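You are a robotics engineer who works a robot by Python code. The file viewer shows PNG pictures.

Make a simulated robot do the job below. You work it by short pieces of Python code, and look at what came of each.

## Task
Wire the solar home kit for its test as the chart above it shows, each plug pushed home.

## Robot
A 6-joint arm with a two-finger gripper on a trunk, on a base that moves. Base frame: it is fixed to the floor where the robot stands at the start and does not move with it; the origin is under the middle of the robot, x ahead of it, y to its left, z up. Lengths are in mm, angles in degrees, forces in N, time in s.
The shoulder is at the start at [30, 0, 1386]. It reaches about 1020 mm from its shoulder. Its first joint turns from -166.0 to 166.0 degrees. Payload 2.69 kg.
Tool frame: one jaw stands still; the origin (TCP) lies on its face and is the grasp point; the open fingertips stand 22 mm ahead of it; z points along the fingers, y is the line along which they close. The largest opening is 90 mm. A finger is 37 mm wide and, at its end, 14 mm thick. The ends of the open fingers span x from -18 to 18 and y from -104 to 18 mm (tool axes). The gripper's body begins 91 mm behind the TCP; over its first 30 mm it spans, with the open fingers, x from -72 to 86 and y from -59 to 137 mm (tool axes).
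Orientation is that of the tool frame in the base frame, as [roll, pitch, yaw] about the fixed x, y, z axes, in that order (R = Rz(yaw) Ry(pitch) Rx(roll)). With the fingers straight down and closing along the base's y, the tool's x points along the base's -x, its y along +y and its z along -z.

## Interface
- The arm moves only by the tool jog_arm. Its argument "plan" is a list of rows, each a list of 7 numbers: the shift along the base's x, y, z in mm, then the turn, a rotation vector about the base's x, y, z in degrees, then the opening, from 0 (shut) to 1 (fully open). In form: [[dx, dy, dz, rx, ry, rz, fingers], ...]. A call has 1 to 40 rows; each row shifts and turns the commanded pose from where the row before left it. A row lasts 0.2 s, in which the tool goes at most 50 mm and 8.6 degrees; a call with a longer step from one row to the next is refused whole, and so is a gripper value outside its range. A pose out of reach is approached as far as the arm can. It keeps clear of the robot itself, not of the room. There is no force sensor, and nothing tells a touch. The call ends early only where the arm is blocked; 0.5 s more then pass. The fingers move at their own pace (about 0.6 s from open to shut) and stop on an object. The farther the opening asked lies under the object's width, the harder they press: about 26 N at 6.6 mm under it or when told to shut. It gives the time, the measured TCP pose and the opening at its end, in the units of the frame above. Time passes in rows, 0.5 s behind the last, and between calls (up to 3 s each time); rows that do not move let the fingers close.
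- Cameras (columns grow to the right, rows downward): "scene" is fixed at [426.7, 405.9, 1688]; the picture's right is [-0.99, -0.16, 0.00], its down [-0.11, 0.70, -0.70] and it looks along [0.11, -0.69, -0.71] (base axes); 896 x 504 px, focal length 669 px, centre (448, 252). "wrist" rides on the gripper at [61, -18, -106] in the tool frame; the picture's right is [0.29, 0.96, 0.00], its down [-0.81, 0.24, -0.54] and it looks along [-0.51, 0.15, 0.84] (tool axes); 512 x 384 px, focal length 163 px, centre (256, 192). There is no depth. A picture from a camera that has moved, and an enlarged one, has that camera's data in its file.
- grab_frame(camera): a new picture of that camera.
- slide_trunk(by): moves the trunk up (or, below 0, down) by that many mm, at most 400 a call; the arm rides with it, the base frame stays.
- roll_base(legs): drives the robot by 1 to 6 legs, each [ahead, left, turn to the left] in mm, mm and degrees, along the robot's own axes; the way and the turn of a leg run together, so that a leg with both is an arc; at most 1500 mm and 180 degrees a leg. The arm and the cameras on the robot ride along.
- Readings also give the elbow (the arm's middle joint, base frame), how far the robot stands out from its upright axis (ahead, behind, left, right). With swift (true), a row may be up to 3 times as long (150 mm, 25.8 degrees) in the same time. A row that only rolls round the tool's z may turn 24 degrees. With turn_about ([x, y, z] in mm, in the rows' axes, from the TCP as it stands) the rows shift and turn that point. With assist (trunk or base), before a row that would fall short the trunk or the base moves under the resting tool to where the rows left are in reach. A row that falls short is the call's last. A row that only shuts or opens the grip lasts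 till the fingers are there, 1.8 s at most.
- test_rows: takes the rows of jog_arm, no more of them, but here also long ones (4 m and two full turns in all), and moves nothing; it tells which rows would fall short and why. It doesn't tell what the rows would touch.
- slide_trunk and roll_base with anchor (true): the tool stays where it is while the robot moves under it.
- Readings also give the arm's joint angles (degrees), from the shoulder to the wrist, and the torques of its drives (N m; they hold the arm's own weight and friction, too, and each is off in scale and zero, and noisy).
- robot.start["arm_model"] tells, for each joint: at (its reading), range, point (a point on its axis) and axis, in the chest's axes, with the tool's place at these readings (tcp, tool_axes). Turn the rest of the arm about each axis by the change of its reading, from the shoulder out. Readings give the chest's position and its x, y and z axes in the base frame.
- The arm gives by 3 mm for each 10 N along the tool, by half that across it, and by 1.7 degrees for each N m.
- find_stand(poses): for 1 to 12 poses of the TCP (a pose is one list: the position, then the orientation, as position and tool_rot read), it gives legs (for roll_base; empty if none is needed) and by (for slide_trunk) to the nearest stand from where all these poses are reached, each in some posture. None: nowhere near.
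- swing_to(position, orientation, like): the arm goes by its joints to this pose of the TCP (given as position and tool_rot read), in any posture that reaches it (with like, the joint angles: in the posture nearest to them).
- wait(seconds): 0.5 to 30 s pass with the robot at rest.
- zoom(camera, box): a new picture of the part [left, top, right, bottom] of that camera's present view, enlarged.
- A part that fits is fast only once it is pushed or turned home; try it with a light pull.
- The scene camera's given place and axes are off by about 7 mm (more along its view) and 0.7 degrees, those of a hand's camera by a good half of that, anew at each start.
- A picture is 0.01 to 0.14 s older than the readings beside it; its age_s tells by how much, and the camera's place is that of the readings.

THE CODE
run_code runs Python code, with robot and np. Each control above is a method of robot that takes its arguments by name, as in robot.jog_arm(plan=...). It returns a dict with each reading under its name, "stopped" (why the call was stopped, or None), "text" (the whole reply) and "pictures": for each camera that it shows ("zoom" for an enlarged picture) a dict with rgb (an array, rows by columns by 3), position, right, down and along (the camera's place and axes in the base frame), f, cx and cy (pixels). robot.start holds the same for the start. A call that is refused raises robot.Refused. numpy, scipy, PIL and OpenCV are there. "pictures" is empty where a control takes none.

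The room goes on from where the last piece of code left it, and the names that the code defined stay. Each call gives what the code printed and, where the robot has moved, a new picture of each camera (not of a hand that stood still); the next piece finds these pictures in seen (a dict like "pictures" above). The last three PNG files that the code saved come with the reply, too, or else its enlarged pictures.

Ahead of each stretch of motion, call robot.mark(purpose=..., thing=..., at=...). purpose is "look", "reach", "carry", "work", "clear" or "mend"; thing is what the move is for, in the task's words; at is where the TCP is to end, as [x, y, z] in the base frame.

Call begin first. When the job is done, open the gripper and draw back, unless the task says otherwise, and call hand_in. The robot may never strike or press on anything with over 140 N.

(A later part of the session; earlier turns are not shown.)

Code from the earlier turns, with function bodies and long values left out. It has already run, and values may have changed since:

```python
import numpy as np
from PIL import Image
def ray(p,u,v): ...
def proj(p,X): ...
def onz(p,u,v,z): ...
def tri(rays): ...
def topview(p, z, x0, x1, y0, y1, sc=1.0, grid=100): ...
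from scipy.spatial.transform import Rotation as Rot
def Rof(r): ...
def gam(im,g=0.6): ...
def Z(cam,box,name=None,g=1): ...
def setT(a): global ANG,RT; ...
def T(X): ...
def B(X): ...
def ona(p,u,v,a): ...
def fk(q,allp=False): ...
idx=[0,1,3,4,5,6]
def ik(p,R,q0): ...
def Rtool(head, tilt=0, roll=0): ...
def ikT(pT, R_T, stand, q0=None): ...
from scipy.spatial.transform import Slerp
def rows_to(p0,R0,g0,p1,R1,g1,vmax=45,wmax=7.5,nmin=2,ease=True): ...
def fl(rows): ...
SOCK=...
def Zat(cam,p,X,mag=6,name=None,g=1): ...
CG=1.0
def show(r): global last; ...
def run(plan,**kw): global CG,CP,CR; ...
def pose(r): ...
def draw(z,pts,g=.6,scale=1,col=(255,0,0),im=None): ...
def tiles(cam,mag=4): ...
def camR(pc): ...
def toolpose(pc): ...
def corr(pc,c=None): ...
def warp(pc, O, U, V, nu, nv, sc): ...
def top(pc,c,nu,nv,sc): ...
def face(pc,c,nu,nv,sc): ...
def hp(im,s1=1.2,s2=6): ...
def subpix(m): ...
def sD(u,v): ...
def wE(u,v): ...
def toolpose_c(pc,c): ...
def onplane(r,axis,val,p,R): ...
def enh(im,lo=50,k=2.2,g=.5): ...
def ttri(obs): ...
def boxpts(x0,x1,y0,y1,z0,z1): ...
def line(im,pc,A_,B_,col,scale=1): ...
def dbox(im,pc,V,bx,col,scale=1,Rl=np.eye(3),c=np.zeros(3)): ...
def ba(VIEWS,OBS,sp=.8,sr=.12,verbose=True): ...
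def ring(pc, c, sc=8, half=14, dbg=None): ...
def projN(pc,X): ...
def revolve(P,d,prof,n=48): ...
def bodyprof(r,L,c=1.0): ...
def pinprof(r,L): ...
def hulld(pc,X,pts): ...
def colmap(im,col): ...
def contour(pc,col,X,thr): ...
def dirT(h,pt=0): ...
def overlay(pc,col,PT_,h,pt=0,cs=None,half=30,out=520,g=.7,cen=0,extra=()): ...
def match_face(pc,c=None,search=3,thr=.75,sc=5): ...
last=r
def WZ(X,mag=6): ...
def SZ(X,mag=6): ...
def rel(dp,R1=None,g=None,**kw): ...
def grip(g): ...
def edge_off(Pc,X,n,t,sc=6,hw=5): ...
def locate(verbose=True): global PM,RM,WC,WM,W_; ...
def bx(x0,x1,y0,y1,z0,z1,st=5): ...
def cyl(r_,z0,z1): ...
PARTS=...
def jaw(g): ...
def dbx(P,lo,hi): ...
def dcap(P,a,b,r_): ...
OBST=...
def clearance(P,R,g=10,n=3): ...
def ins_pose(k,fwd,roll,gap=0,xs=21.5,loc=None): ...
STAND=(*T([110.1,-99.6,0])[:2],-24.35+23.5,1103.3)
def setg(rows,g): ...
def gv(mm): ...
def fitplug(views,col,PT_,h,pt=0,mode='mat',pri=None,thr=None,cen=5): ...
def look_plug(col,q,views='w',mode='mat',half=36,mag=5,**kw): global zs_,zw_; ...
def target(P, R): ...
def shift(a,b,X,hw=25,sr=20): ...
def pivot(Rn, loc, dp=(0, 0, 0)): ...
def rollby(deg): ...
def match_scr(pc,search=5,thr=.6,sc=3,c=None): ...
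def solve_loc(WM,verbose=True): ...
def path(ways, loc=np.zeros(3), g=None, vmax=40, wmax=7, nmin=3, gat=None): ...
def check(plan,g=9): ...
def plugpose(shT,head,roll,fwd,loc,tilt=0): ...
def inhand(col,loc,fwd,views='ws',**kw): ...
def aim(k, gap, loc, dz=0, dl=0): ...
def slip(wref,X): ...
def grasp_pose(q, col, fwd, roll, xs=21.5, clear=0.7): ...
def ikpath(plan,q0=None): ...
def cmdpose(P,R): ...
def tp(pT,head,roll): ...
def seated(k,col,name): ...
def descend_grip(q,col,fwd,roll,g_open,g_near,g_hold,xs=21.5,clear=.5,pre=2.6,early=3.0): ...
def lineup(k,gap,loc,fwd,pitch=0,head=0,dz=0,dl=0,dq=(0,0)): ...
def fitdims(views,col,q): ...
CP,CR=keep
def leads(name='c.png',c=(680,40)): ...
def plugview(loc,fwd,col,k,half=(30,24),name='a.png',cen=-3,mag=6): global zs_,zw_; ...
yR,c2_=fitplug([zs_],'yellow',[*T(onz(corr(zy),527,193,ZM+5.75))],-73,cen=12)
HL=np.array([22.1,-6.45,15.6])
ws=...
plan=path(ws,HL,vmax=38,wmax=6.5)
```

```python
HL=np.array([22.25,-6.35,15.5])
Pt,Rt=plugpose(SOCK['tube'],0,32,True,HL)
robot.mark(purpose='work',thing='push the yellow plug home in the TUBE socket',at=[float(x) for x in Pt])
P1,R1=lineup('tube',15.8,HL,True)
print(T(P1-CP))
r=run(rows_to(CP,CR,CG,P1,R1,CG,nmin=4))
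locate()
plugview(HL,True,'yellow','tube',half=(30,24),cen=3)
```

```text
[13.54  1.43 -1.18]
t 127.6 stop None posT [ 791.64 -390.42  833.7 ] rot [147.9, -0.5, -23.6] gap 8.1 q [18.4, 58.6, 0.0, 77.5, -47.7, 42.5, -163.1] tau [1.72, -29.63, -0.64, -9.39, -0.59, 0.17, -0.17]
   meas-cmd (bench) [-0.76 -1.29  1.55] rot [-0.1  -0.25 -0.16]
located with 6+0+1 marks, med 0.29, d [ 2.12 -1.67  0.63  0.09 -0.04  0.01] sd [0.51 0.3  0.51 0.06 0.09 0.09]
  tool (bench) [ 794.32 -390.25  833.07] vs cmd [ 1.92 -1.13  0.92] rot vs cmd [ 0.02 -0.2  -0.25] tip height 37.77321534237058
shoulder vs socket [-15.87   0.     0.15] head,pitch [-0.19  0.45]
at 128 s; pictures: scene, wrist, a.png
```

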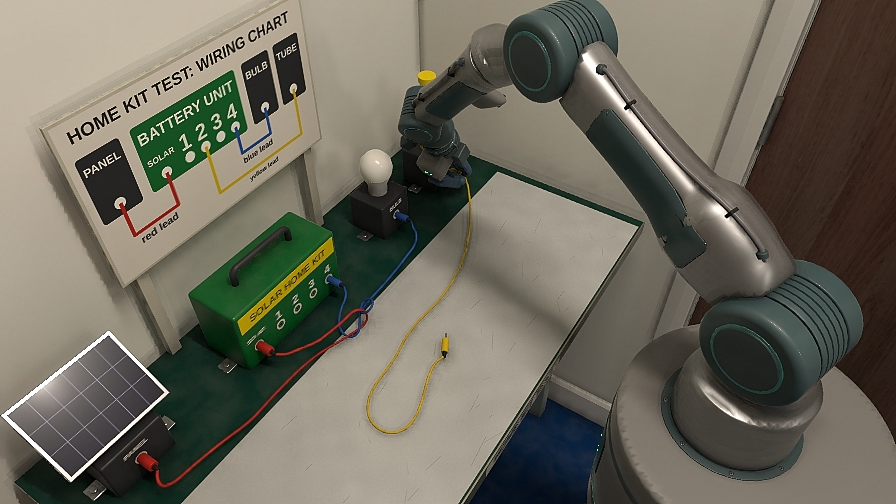

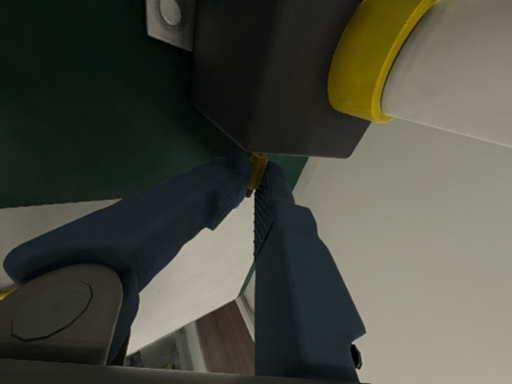

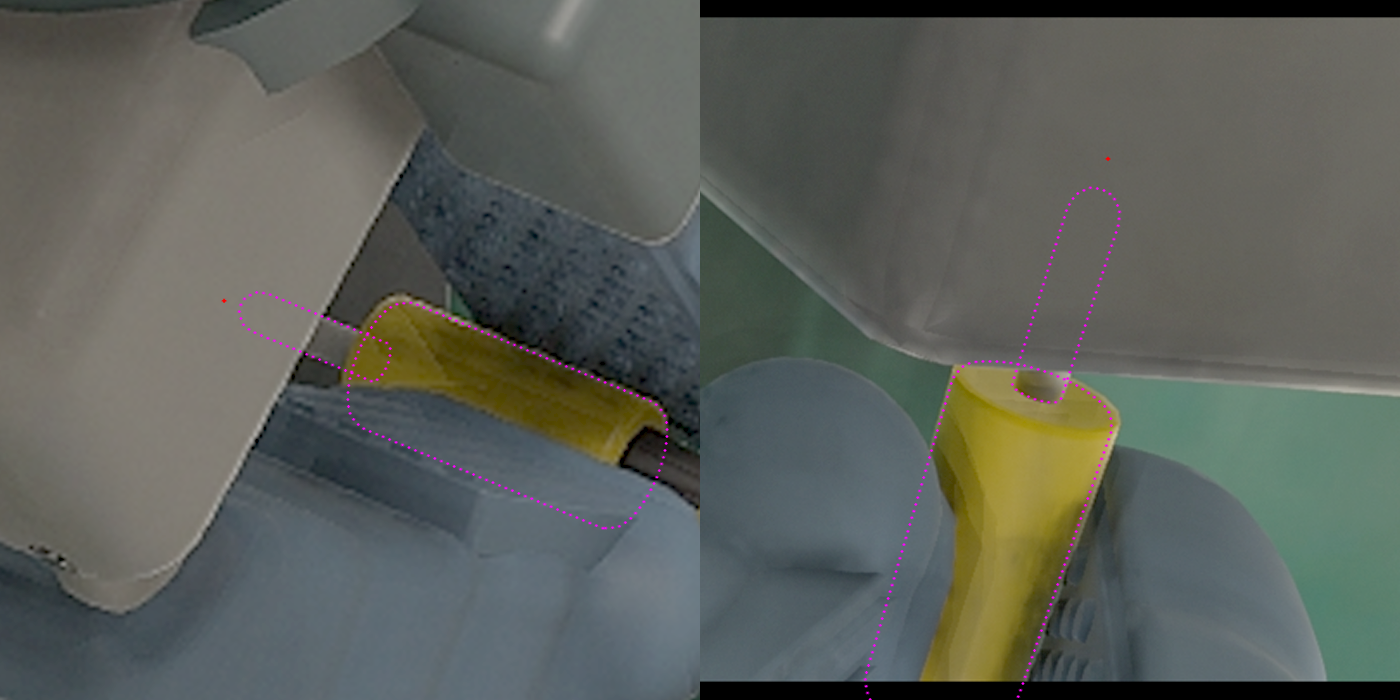

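```python
r=run(rel(B([7.5,0,-0.15]),nmin=4))
locate()
plugview(HL,True,'yellow','tube',half=(30,24),cen=3)
```

```text
t 128.6 stop None posT [ 798.13 -392.06  833.  ] rot [147.9, -0.4, -23.6] gap 8.1 q [18.2, 59.5, 0.0, 75.6, -46.8, 43.4, -164.2] tau [0.17, -30.71, -0.73, -10.75, -0.66, -0.73, -0.17]
   meas-cmd (bench) [-1.76 -2.94  1.  ] rot [-0.1  -0.15 -0.16]
located with 7+0+1 marks, med 0.16, d [ 0.72 -0.84 -1.47  0.06 -0.01 -0.  ] sd [0.31 0.21 0.41 0.05 0.08 0.05]
  tool (bench) [ 800.34 -390.42  832.36] vs cmd [ 0.45 -1.3   0.37] rot vs cmd [ 0.04 -0.08 -0.21] tip height 37.06310004417958
shoulder vs socket [-9.88 -0.14 -0.6 ] head,pitch [-0.15  0.33]
at 129 s; pictures: scene, wrist, a.png
```

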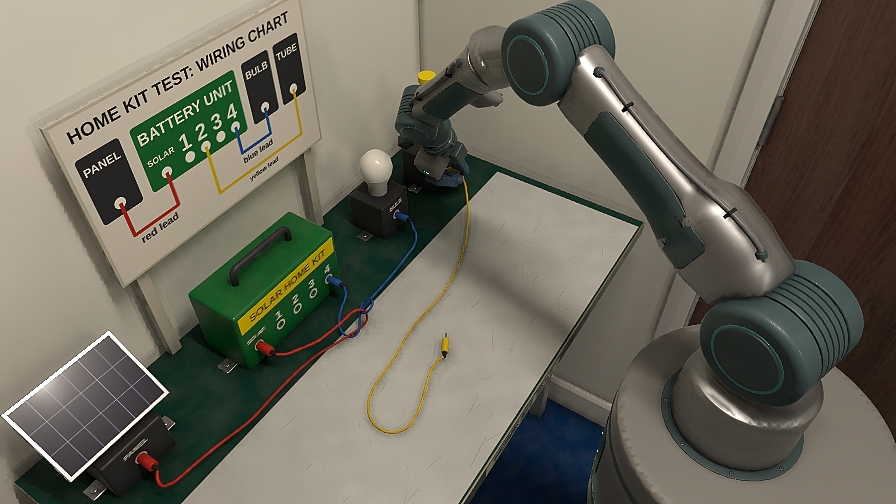

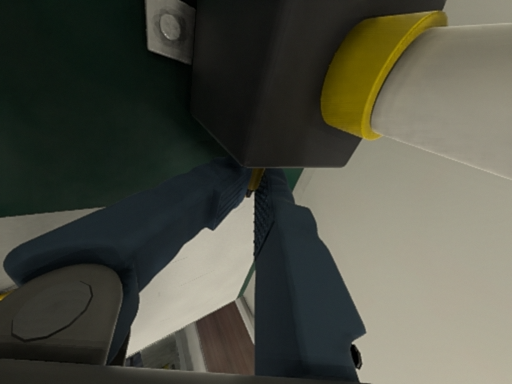

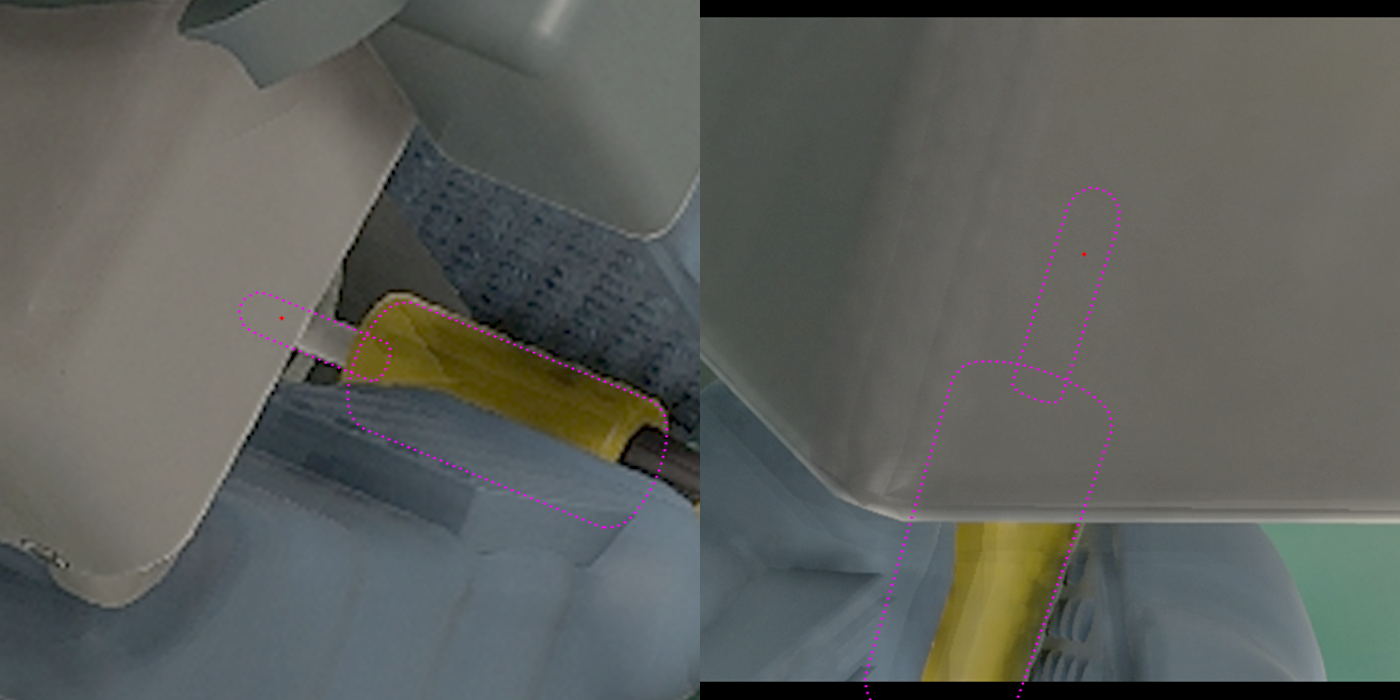

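```python
r=run(rel(B([13.0,0,0.2]),nmin=7))
locate()
plugview(HL,True,'yellow','tube',half=(30,24),cen=-8)
```

```text
t 130.4 stop None posT [ 808.17 -391.08  833.  ] rot [147.8, 0.1, -23.6] gap 8.1 q [17.9, 61.0, 0.0, 72.2, -45.3, 45.2, -166.4] tau [-3.73, -31.55, -0.53, -14.07, -0.78, -3.47, -0.11]
   meas-cmd (bench) [-4.72 -1.95  0.8 ] rot [-0.2   0.35 -0.16]
located with 7+0+1 marks, med 0.11, d [ 0.36 -0.1   0.09  0.02  0.09 -0.02] sd [0.32 0.22 0.43 0.05 0.08 0.05]
  tool (bench) [ 810.04 -390.51  832.27] vs cmd [-2.85 -1.39  0.07] rot vs cmd [ 0.08  0.39 -0.03] tip height 36.95865255284991
shoulder vs socket [-0.3  -0.15 -0.89] head,pitch [ 0.03 -0.15]
at 130 s; pictures: scene, wrist, a.png
```

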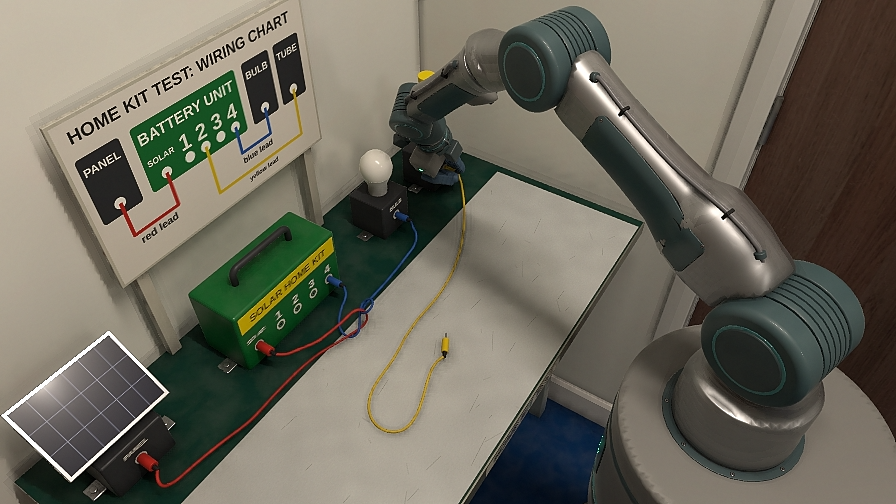

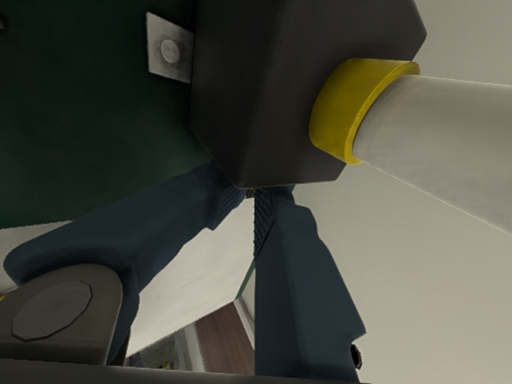

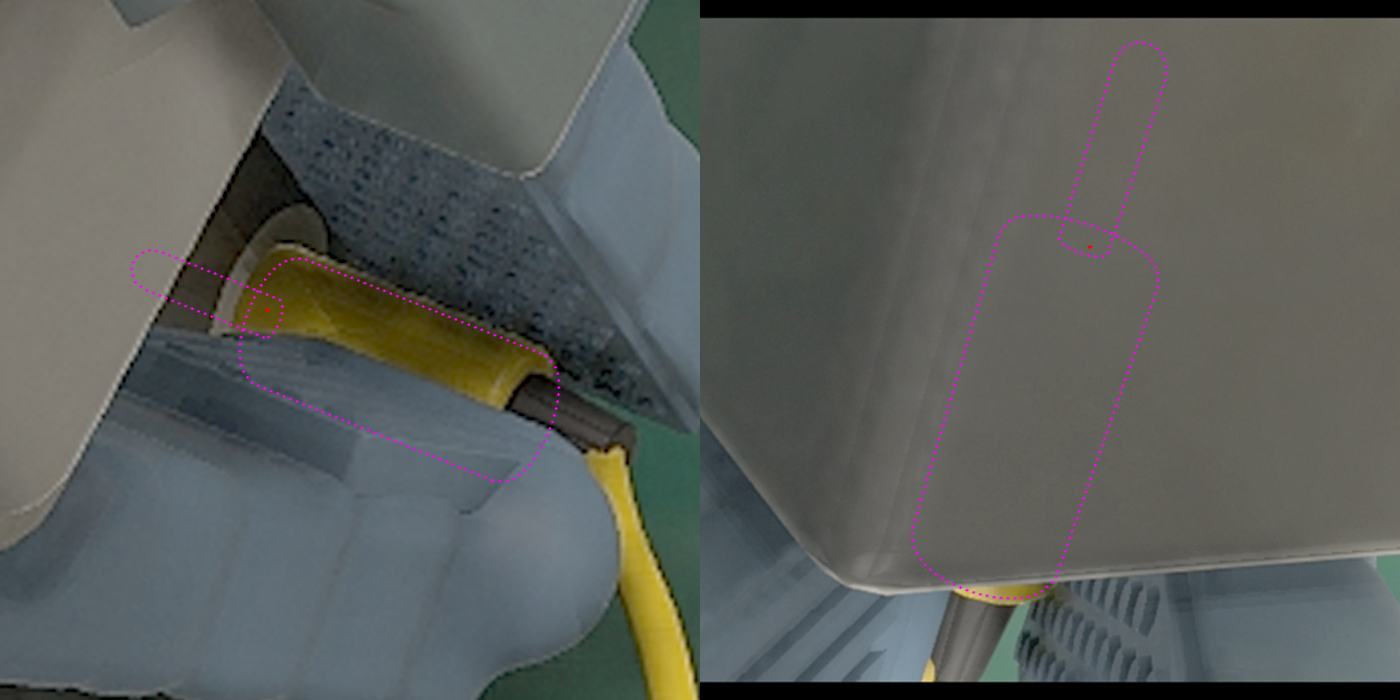

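```python
X_=B(SOCK['tube']-[12,0,0])
zb=SZ(X_)
r=run(rel(B([-6.3,0,0.2]),nmin=4))
locate()
za=SZ(X_)
Image.fromarray(np.hstack([overlay(v,'yellow',SOCK['tube'],0,0,half=26,out=700,cen=-12,g=.55) for v in (zb,za)])).save('a.png')
print('shoulder',T(PM+RM@HL)-SOCK['tube'])
```

```text
t 131.3 stop None posT [ 807.99 -391.16  832.7 ] rot [147.9, -0.4, -23.3] gap 8.1 q [18.0, 60.4, 0.0, 73.5, -46.0, 44.2, -165.4] tau [0.16, -29.26, -0.81, -7.26, -0.18, 0.47, -0.2]
   meas-cmd (bench) [ 1.39 -2.03  0.3 ] rot [-0.1  -0.15  0.14]
located with 7+0+1 marks, med 0.14, d [ 0.19 -1.32 -0.73 -0.07  0.01 -0.08] sd [0.31 0.22 0.42 0.05 0.08 0.05]
  tool (bench) [ 810.13 -390.4   832.35] vs cmd [ 3.54 -1.28 -0.04] rot vs cmd [0.03 0.01 0.1 ] tip height 37.055625649301646
shoulder [-0.1  -0.   -0.65]
at 131 s; pictures: scene, wrist, a.png
```

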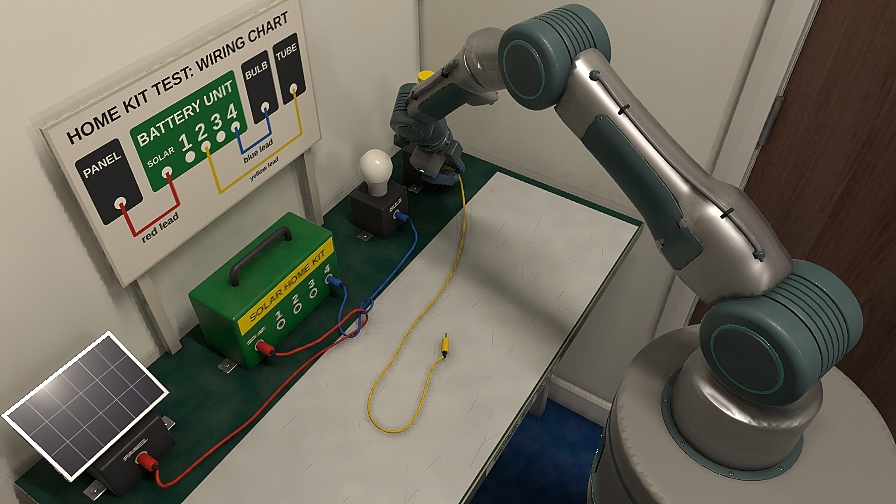

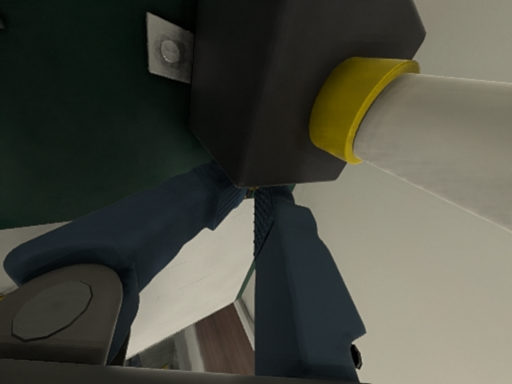

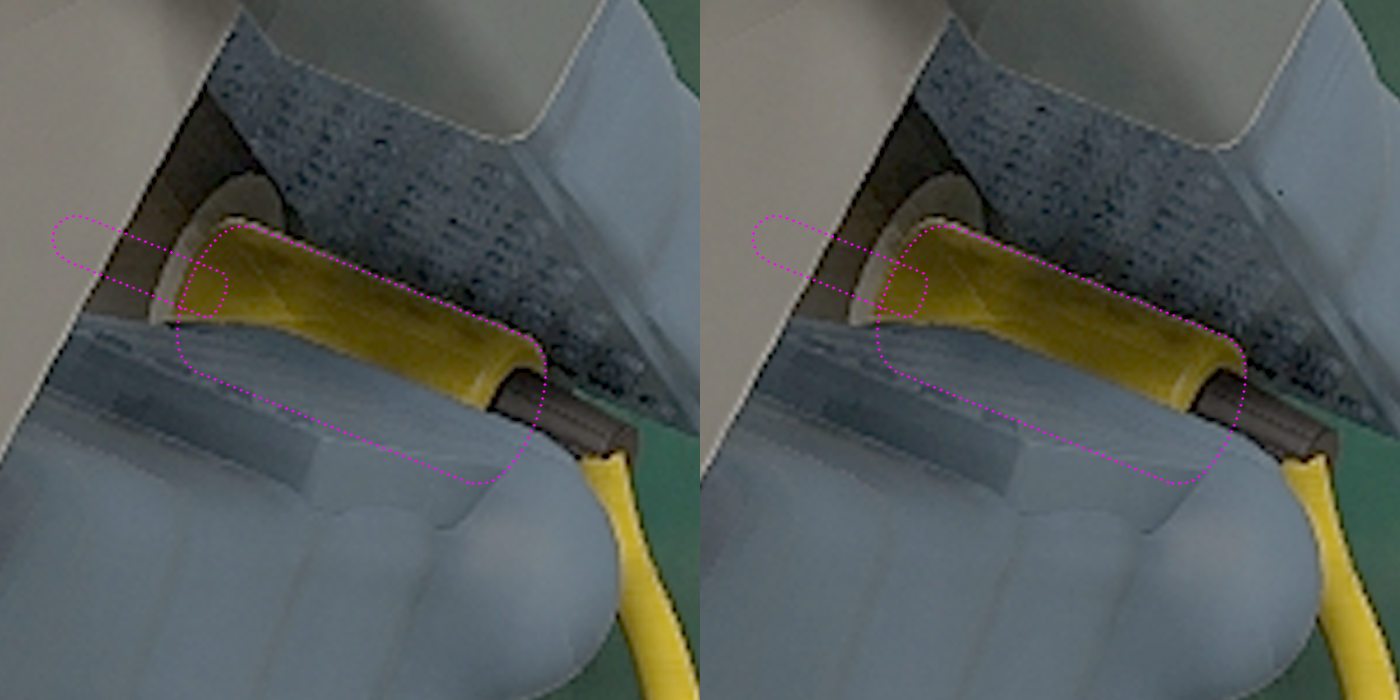

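```python
zs_=SZ(B(yR[:3]))
q_,cs=fitplug([zs_],'yellow',yR[:3],yR[3],cen=12)
q_,cs=fitplug([zs_],'yellow',q_[:3],q_[3],cen=12)
print(yR,q_)
Image.fromarray(overlay(zs_,'yellow',q_[:3],q_[3],0,cs[0],half=40,out=700,cen=-8,g=.6)).save('a.png')
leads(c=(680,-40))
```

```text
[603.37 -43.   782.38 -73.57   0.  ] [604.17 -44.61 782.38 -60.53   0.  ]
at 131 s; pictures: a.png, c.png
```

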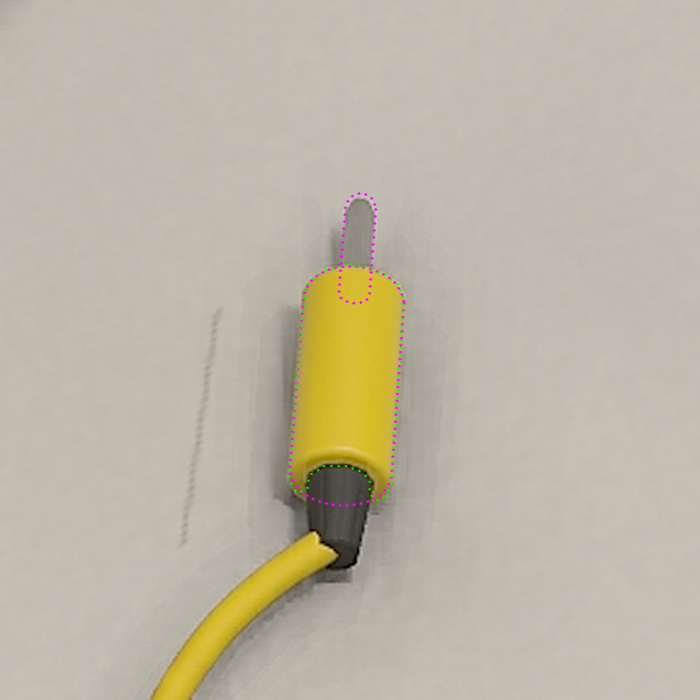

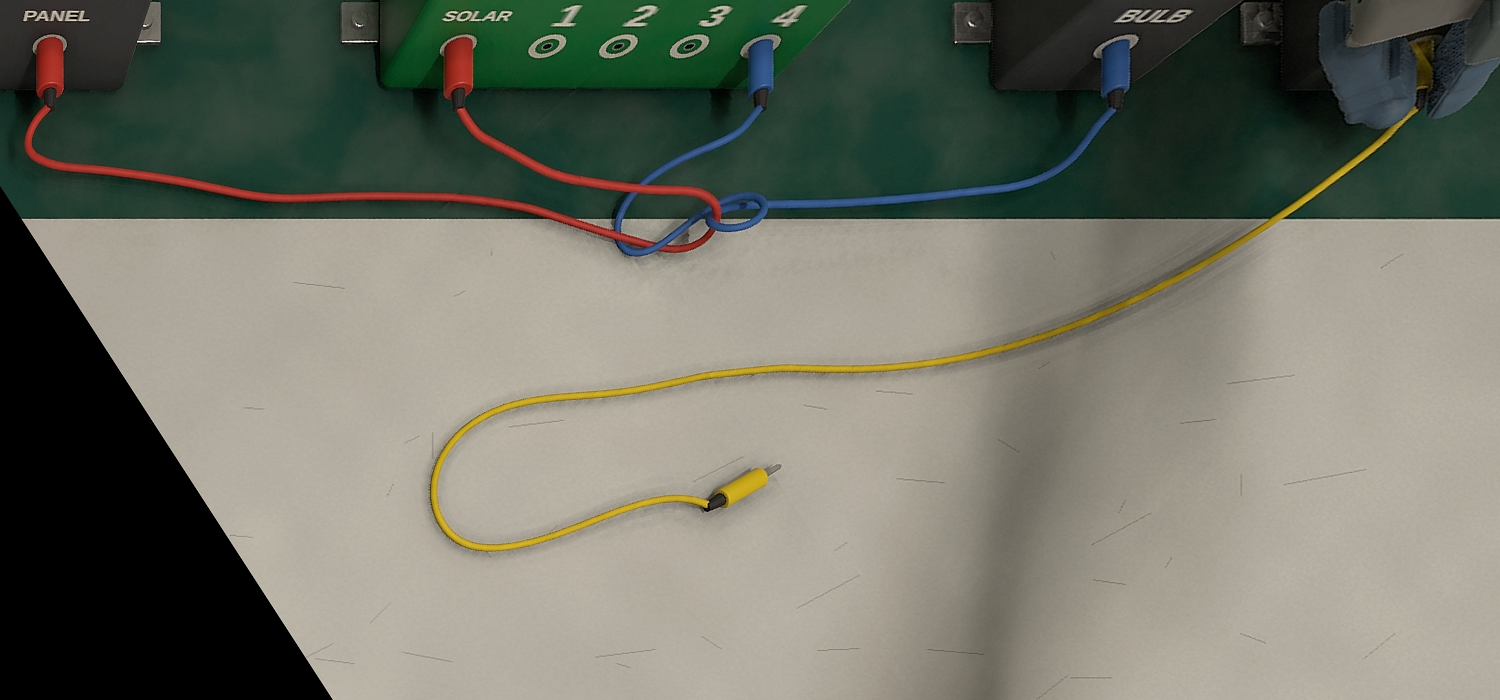

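```python
yR=q_.copy()
print(robot.start['arm_model'] if False else '')
for j in robot.start['arm_model']['joints'] if 'joints' in robot.start['arm_model'] else []:
    print(j.get('range'))
HB=np.array([-22.1,-6.45,15.6])
Pg,Rg,lg=grasp_pose(yR,'yellow',False,24,22)
def seq(stand,q0,poses,n=12):
    out=[];q=q0.copy()
    for (Pa,Ra),(Pb,Rb) in zip(poses[:-1],poses[1:]):
        sl=Slerp([0,1],Rot.from_matrix(np.array([Ra,Rb])))
        for u in np.linspace(0,1,n)[1:]:
            q,e=ikT(T(Pa+(Pb-Pa)*u),RT.T@sl(u).as_matrix(),stand,q);out.append(np.r_[q[idx],e])
        print('   ',out[-1].round())
    return np.array(out)
q0=np.array(last['joint angles'],float)
poses=[(CP,CR),tp([720,-370,870],-10,30),tp([660,-270,880],-90,27),tp([630,-160,880],-170,26),(Pg+[0,0,30],Rg),(Pg,Rg),plugpose([680,10,850],0,24,False,HB),plugpose(SOCK['2']-[30,0,0],0,9,False,HB),plugpose(SOCK['2'],0,9,False,HB)]
for dl,dz in [(0,0),(0,80),(0,160),(100,0),(150,0)]:
    st=(STAND[0],STAND[1]+dl,STAND[2],STAND[3]+dz);print(dl,dz)
    o=seq(st,q0,poses);print(' min',o.min(0).round(),'max',o.max(0).round())
```

```text
0 0
    [  19.   50.   90.  -45.   44. -156.    0.]
    [  20.   52.   82.  -10.   72. -106.    0.]
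    [ 24.  40. 107.  28.  51. -56.   0.]
    [  4.  35. 139. 136.  19. -80.   0.]
    [  4.  40. 138. 143.  23. -87.   0.]
    [  4.  38. 114.  42.  38. -41.   0.]
    [-7. 51. 88. 14. 40. -4.  0.]
    [-7. 55. 81. 13. 44. -3.  0.]
 min [  -7.   34.   74.  -45.   19. -165.    0.] max [ 24.  60. 139. 143.  72.  -3.   0.]
0 80
    [  19.   58.   88.  -50.   40. -149.    0.]
    [  20.   60.   81.  -10.   66. -104.    0.]
    [ 24.  50. 106.  31.  45. -61.   0.]
    [  4.  49. 136. 150.  28. -95.   0.]
    [  4.  54. 134. 153.  30. -98.   0.]
    [  4.  48. 112.  51.  32. -51.   0.]
    [-7. 60. 86. 16. 35. -7.  0.]
    [-7. 63. 78. 15. 39. -5.  0.]
 min [  -7.   47.   71.  -50.   22. -160.    0.] max [ 24.  69. 136. 153.  66.  -5.   0.]
0 160
    [  19.   68.   83.  -54.   37. -143.    0.]
    [  20.   69.   76.  -10.   61. -103.    0.]
    [ 24.  60. 102.  35.  39. -66.   0.]
    [   4.   62.  130.  156.   34. -101.    0.]
    [   4.   66.  127.  157.   36. -102.    0.]
    [  4.  59. 108.  60.  28. -62.   0.]
    [-7. 69. 81. 18. 30. -9.  0.]
    [-7. 72. 73. 16. 35. -7.  0.]
 min [  -7.   58.   64.  -54.   23. -157.    0.] max [ 24.  78. 130. 157.  61.  -7.   0.]
100 0
    [  27.   54.   80.  -43.   44. -168.    0.]
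    [  28.   57.   71.  -13.   76. -113.    0.]
    [ 33.  45.  97.  22.  59. -59.   0.]
    [ 20.  36. 136. 111.  20. -70.   0.]
    [ 20.  41. 135. 121.  21. -80.   0.]
    [ 15.  40. 111.  36.  42. -46.   0.]
    [  2.  51.  89.  14.  41. -13.   0.]
    [  2.  54.  82.  13.  45. -12.   0.]
 min [   2.   36.   62.  -43.   20. -178.    0.] max [ 33.  66. 136. 121.  77. -12.   0.]
150 0
    [  31.   58.   73.  -41.   45. -174.    0.]
    [  31.   61.   63.  -14.   80. -117.    0.]
    [ 37.  48.  91.  20.  63. -60.   0.]
    [ 27.  37. 132.  97.  20. -62.   0.]
    [ 27.  41. 131. 107.  21. -73.   0.]
    [ 21.  41. 108.  32.  45. -47.   0.]
    [  7.  52.  88.  13.  43. -18.   0.]
    [  6.  55.  80.  13.  47. -16.   0.]
 min [   6.   37.   53.  -41.   20. -185.    0.] max [ 37.  70. 132. 107.  81. -16.   0.]
at 131 s; pictures: none, as the robot has not moved
```

```python
am=robot.start['arm_model']
print(am if len(str(am))<3000 else str(am)[:3000])
def chain(poses,g):
    P,R=CP,CR;rows=[]
    for Pb,Rb in poses:
        rows.append([*(Pb-P),*Rot.from_matrix(Rb@R.T).as_rotvec(degrees=True),g]);P,R=Pb,Rb
    return rows
print(robot.test_rows(plan=fl(chain(poses[1:],gv(13.5))))['text'])
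print(last['text'])
```

```text
{'at': [77.97, 28.07, 0.0, 120.15, -0.01, 31.69, -77.97], 'range': [[-164.0, 164.0], [-84.0, 118.0], [0.0, 0.0], [2.0, 147.0], [-164.0, 164.0], [-115.0, 115.0], [-172.0, 172.0]], 'point': [[28.9, 2.9, -172.4], [28.7, 3.4, 0.7], [40.6, -52.4, 108.2], [75.5, -216.6, 340.5], [95.7, -311.4, 259.8], [123.8, -443.0, 43.7], [123.9, -443.3, -26.3]], 'axis': [[0.0009, -0.0024, -1.0], [0.978, 0.2084, 0.0004], [0.0, 0.0, 0.0], [0.978, 0.2084, 0.0004], [0.1105, -0.5171, -0.8488], [0.978, 0.2086, 0.0003], [0.0011, -0.0039, -1.0]], 'slides': [False, False, False, False, False, False, False], 'tcp': [124.1, -444.0, -194.3], 'tool_axes': [[-1.0, -0.0001, -0.0011], [-0.0001, 1.0, -0.0039], [0.0011, -0.0039, -1.0]]}
every row is in reach
time_s: 131.3
position: [585.0, -680.9, 832.7]
tool_rot: [147.9, -0.4, -23.3]
finger_gap: 8.1
joint angles: [18.0, 60.4, 0.0, 73.5, -46.0, 44.2, -165.4]
joint torques: [0.16, -29.26, -0.81, -7.26, -0.18, 0.47, -0.2]
elbow: [412.1, -359.3, 1267.9]
joints allow a turn about the tool's z of: [330.0, 0.0]
trunk travel left (down, up): [-170.0, 370.0]
robot x, y, heading: [112.3, -100.5, -24.4]
stands out: [759.0, 270.0, 270.0, 421.0]
chest position: [112.4, -100.8, 1103.2]
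chest axes: [[0.9112, -0.4119, -0.004], [0.4119, 0.9112, 0.0015], [0.003, -0.003, 1.0]]
at 131 s; pictures: scene, wrist
```

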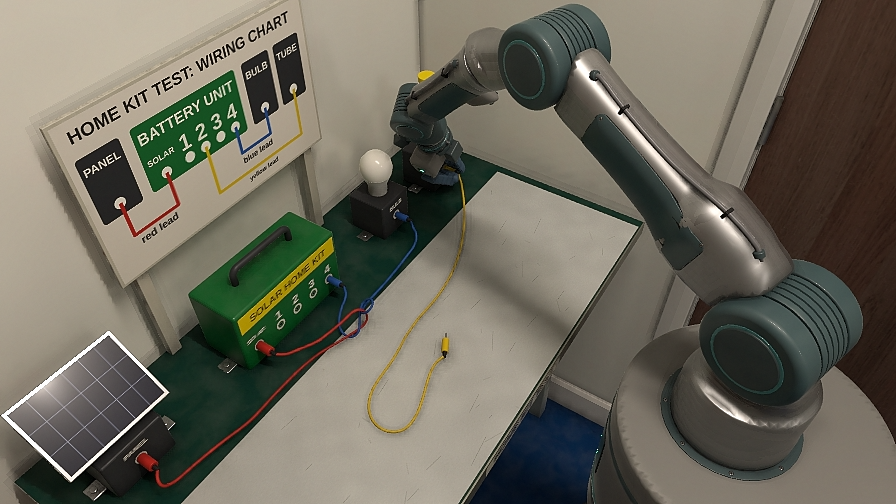

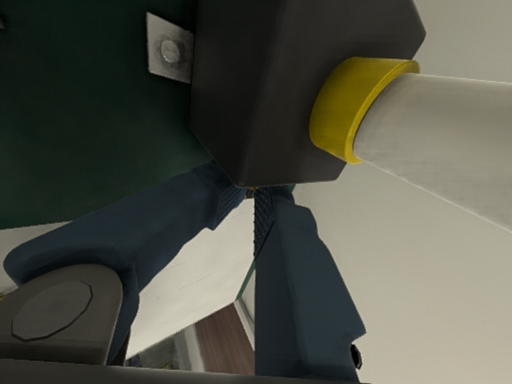

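```python
w1=(CP-CR[:,2]*26+CR[:,1]*1.5+B([-3,0,0]),CR)
w2=(w1[0]+B([-30,4,8]),CR)
plan=grip(gv(13.5))+path([w1,w2],g=gv(13.5),vmax=25)
check(plan)
robot.mark(purpose='clear',thing='yellow plug in the TUBE socket',at=[float(x) for x in w2[0]])
r=run(plan)
seated('tube','yellow','b.png')
```

```text
6 rows; clearance [7.8, 7.8, 9.4, 18.5, 31.0, 32.6] (7.8, 'fixed', 'tubebox')
every row is in reach
t 133.1 stop None posT [ 771.92 -373.15  864.1 ] rot [147.9, -0.5, -23.3] gap 13.1 q [17.6, 52.9, 0.0, 84.3, -48.5, 42.1, -161.6] tau [1.94, -29.01, -0.45, -9.39, -0.59, 0.12, -0.16]
   meas-cmd (bench) [-1.57 -0.53  0.86] rot [-0.1  -0.25  0.14]
at 133 s; pictures: scene, wrist, b.png
```

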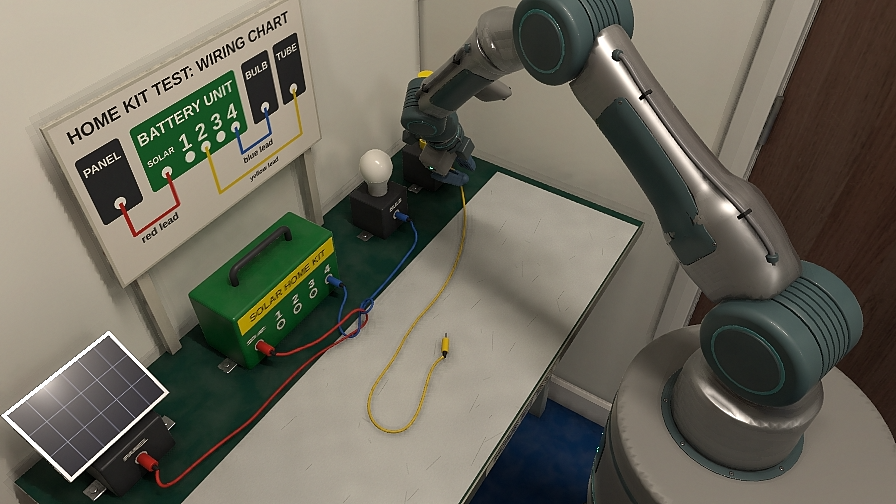

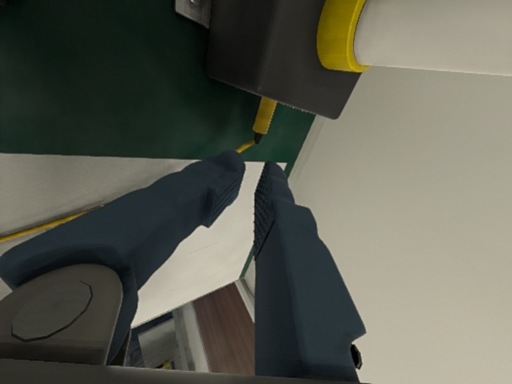

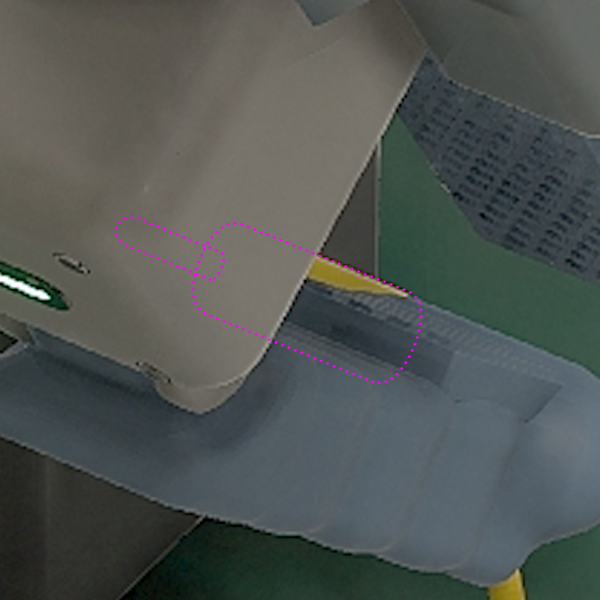

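```python
zs_=SZ(B(yR[:3]))
yR,cs=fitplug([zs_],'yellow',yR[:3],yR[3],cen=12);print(yR)
Pg,Rg,lg=grasp_pose(yR,'yellow',False,24,22,.5)
ws=[tp([715,-355,868],-6,31),tp([655,-275,872],-85,27),tp([622,-150,862],-165,26),(Pg+B([0,-12,40]),RT@Rtool(yR[3]+180+14,0,24.5)),cmdpose(Pg+[0,0,18],Rg)]
plan=path(ws,g=gv(13.5),vmax=40,wmax=7.6)
check(plan);o=ikpath(plan);print(o.round())
```

```text
[604.23 -44.68 782.38 -60.38   0.  ]
35 rows; clearance [34.6, 44.9, 55.7, 58.5, 63.1, 69.6, 77.8, 80.0, 79.1, 80.3, 83.4, 85.7, 86.8, 88.8, 92.1, 96.8, 102.9, 110.3, 119.0, 128.9, 139.8, 146.6, 154.8, 164.4, 175.6, 178.7, 177.0, 175.5, 172.1, 167.6, 162.3, 156.5, 150.0, 146.1, 144.8] (34.6, 'cam', 'bulb')
every row is in reach
min [   4.   34.   84.  -49.   20. -161.    0.] max [ 23.  53. 139. 139.  70. -51.   0.] step [ 3.  3.  5. 17.  4.  8.  0.] end [  4.  37. 139. 139.  21. -83.   0.]
[[  18.   53.   85.  -48.   42. -161.    0.]
 [  18.   50.   90.  -49.   41. -157.    0.]
 [  18.   48.   94.  -48.   42. -153.    0.]
 [  17.   48.   93.  -45.   46. -149.    0.]
 [  16.   49.   92.  -41.   50. -144.    0.]
 [  16.   49.   91.  -37.   53. -140.    0.]
 [  16.   50.   90.  -34.   56. -136.    0.]
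 [  17.   50.   88.  -30.   59. -132.    0.]
 [  17.   51.   87.  -27.   62. -128.    0.]
 [  18.   51.   85.  -23.   65. -124.    0.]
 [  18.   52.   84.  -20.   67. -119.    0.]
 [  19.   52.   84.  -16.   68. -115.    0.]
 [  19.   52.   84.  -13.   69. -110.    0.]
 [  20.   52.   84.   -9.   70. -105.    0.]
 [  20.   51.   85.   -6.   70.  -99.    0.]
 [  21.   51.   86.   -3.   70.  -94.    0.]
 [  21.   50.   88.    1.   69.  -89.    0.]
 [  22.   49.   90.    4.   67.  -84.    0.]
 [  22.   48.   92.    8.   65.  -79.    0.]
 [  22.   47.   95.   11.   63.  -74.    0.]
 [  22.   46.   98.   15.   60.  -70.    0.]
 [  23.   44.  102.   19.   57.  -66.    0.]
 [  23.   43.  105.   23.   53.  -62.    0.]
 [  22.   42.  109.   28.   49.  -58.    0.]
 [  22.   40.  113.   33.   45.  -55.    0.]
 [  21.   39.  117.   39.   41.  -53.    0.]
 [  20.   37.  121.   46.   36.  -51.    0.]
 [  18.   36.  125.   54.   32.  -51.    0.]
 [  16.   35.  129.   64.   28.  -53.    0.]
 [  14.   34.  132.   77.   24.  -56.    0.]
 [  11.   34.  135.   92.   22.  -62.    0.]
 [   9.   34.  137.  109.   20.  -69.    0.]
 [   6.   35.  139.  125.   20.  -77.    0.]
 [   5.   36.  139.  135.   21.  -82.    0.]
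 [   4.   37.  139.  139.   21.  -83.    0.]]
at 133 s; pictures: scene, wrist, 1277_zoom.png
```

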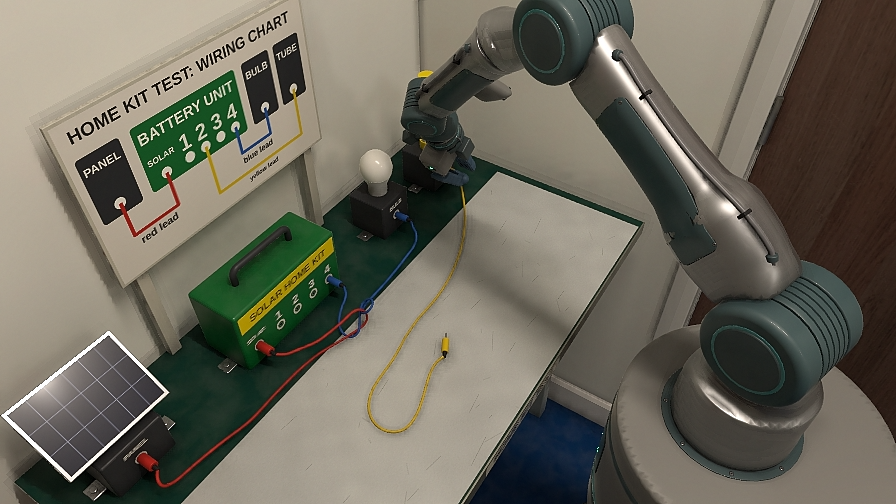

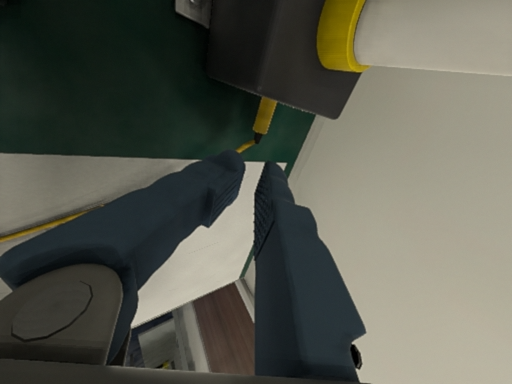

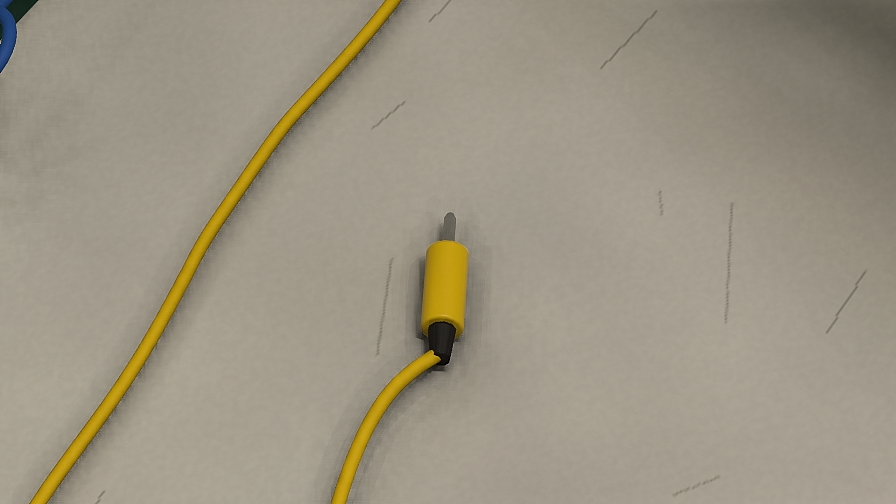

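```python
plan=path(ws,g=gv(13.5),vmax=40,wmax=7.0)
print(len(plan))
robot.mark(purpose='reach',thing='the other yellow plug',at=[float(x) for x in Pg])
r=run(plan)
locate()
qq=look_plug('yellow',yR,'w')
```

```text
38
t 141.0 stop None posT [591.2 -27.  817.6] rot [155.9, -0.3, 96.0] gap 13.1 q [4.0, 36.1, 0.0, 139.9, 139.1, 21.1, -83.1] tau [1.73, -19.18, -0.28, -2.52, 0.07, 0.56, -0.14]
   meas-cmd (bench) [-0.77 -1.37  0.34] rot [ 0.31  0.06 -0.12]
located with 9+9+8 marks, med 0.43, d [ 1.74  0.55  1.65  0.12  0.1  -0.13] sd [0.13 0.14 0.08 0.03 0.02 0.01]
  tool (bench) [593.59 -25.03 818.15] vs cmd [1.63 0.6  0.89] rot vs cmd [0.17 0.21 0.28] tip height 21.39852084877691
plug [604.26 -44.4  782.38 -60.7    0.  ] in tool [-22.27 -14.82  32.44] [-1.   -0.01 -0.01]
at 141 s; pictures: scene, wrist, a.png
```

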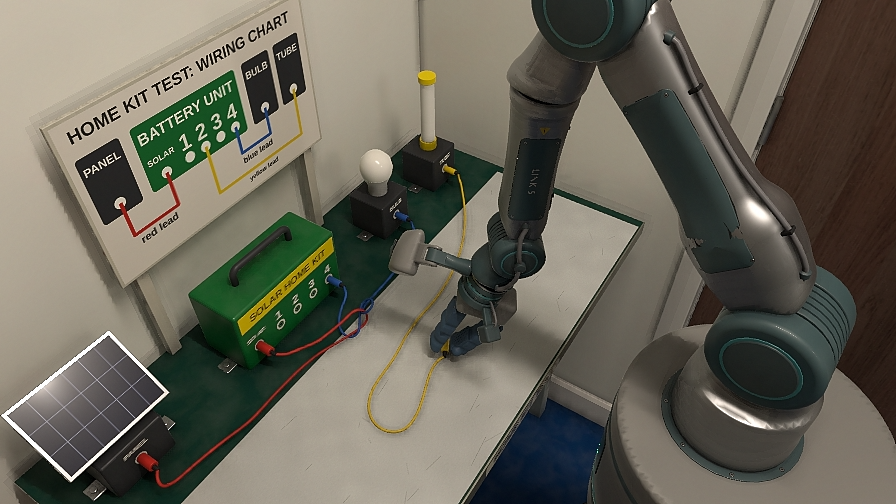

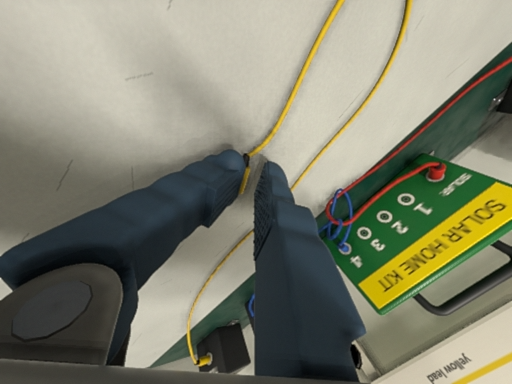

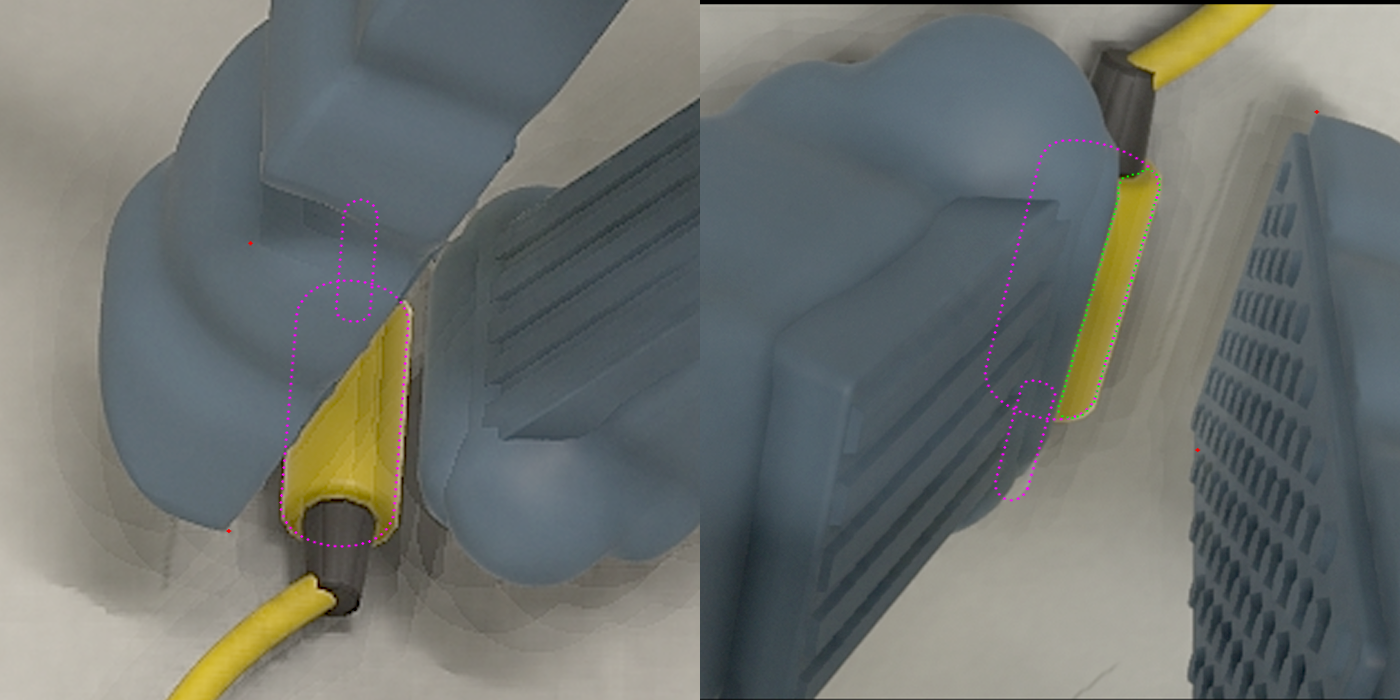

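```python
qq=np.r_[(qq[:4]+yR[:4])/2,0]
Pg,Rg,lg=grasp_pose(qq,'yellow',False,24,22,.5)
Pc_,Rc_=target(Pg,Rg)
W1=Pc_+Rg[:,2]*13/Rg[2,2];Pb=Pc_+Rg[:,2]*3/Rg[2,2]
head_=path([(W1,Rc_),(Pb,Rc_)],g=gv(13.5),vmax=8)
tail=descend_grip(qq,'yellow',False,24,13.5,9.2,5.8,xs=22)[-7:]
plan=head_+tail
print(np.round(plan,2))
r=run(plan)
locate()
HB=np.array([-22.1,-6.45,15.6])
plugview(HB,False,'yellow','2',cen=-8)
```

```text
[[-1.99 -0.28 -1.17 -0.05 -0.03 -0.1   0.15]
 [-3.33 -0.48 -3.11 -0.12 -0.07 -0.23  0.15]
 [ 0.09 -0.03 -5.75 -0.06 -0.03 -0.12  0.15]
 [ 2.23  0.23 -4.14  0.    0.    0.    0.15]
 [ 1.61  0.19 -1.82  0.    0.    0.    0.15]
 [ 0.4   0.04 -0.9   0.    0.    0.    0.1 ]
 [ 0.93  0.1  -2.1   0.    0.    0.    0.1 ]
 [ 0.    0.   -1.56  0.    0.    0.    0.1 ]
 [ 0.    0.   -1.04  0.    0.    0.    0.1 ]
 [ 0.    0.    0.    0.    0.    0.    0.1 ]
 [ 0.    0.    0.    0.    0.    0.    0.1 ]
 [ 0.    0.    0.    0.    0.    0.    0.06]]
t 144.1 stop None posT [589.67 -26.25 800.6 ] rot [156.0, 0.0, 95.8] gap 8.4 q [3.7, 39.4, 0.0, 139.2, 144.5, 22.9, -88.2] tau [0.98, -16.03, -0.4, -1.98, -0.04, 0.2, -0.16]
   meas-cmd (bench) [-2.34 -0.38  4.93] rot [0.17 0.21 0.12]
located with 9+9+2 marks, med 0.35, d [ 2.12  1.2   1.55  0.05 -0.04 -0.05] sd [0.11 0.08 0.06 0.02 0.02 0.01]
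  tool (bench) [593.45 -25.39 799.19] vs cmd [1.44 0.47 3.52] rot vs cmd [0.02 0.35 0.18] tip height 2.4258980959547216
shoulder vs socket [-227.88 -102.29  -34.37] head,pitch [-60.64   0.07]
at 144 s; pictures: scene, wrist, a.png
```

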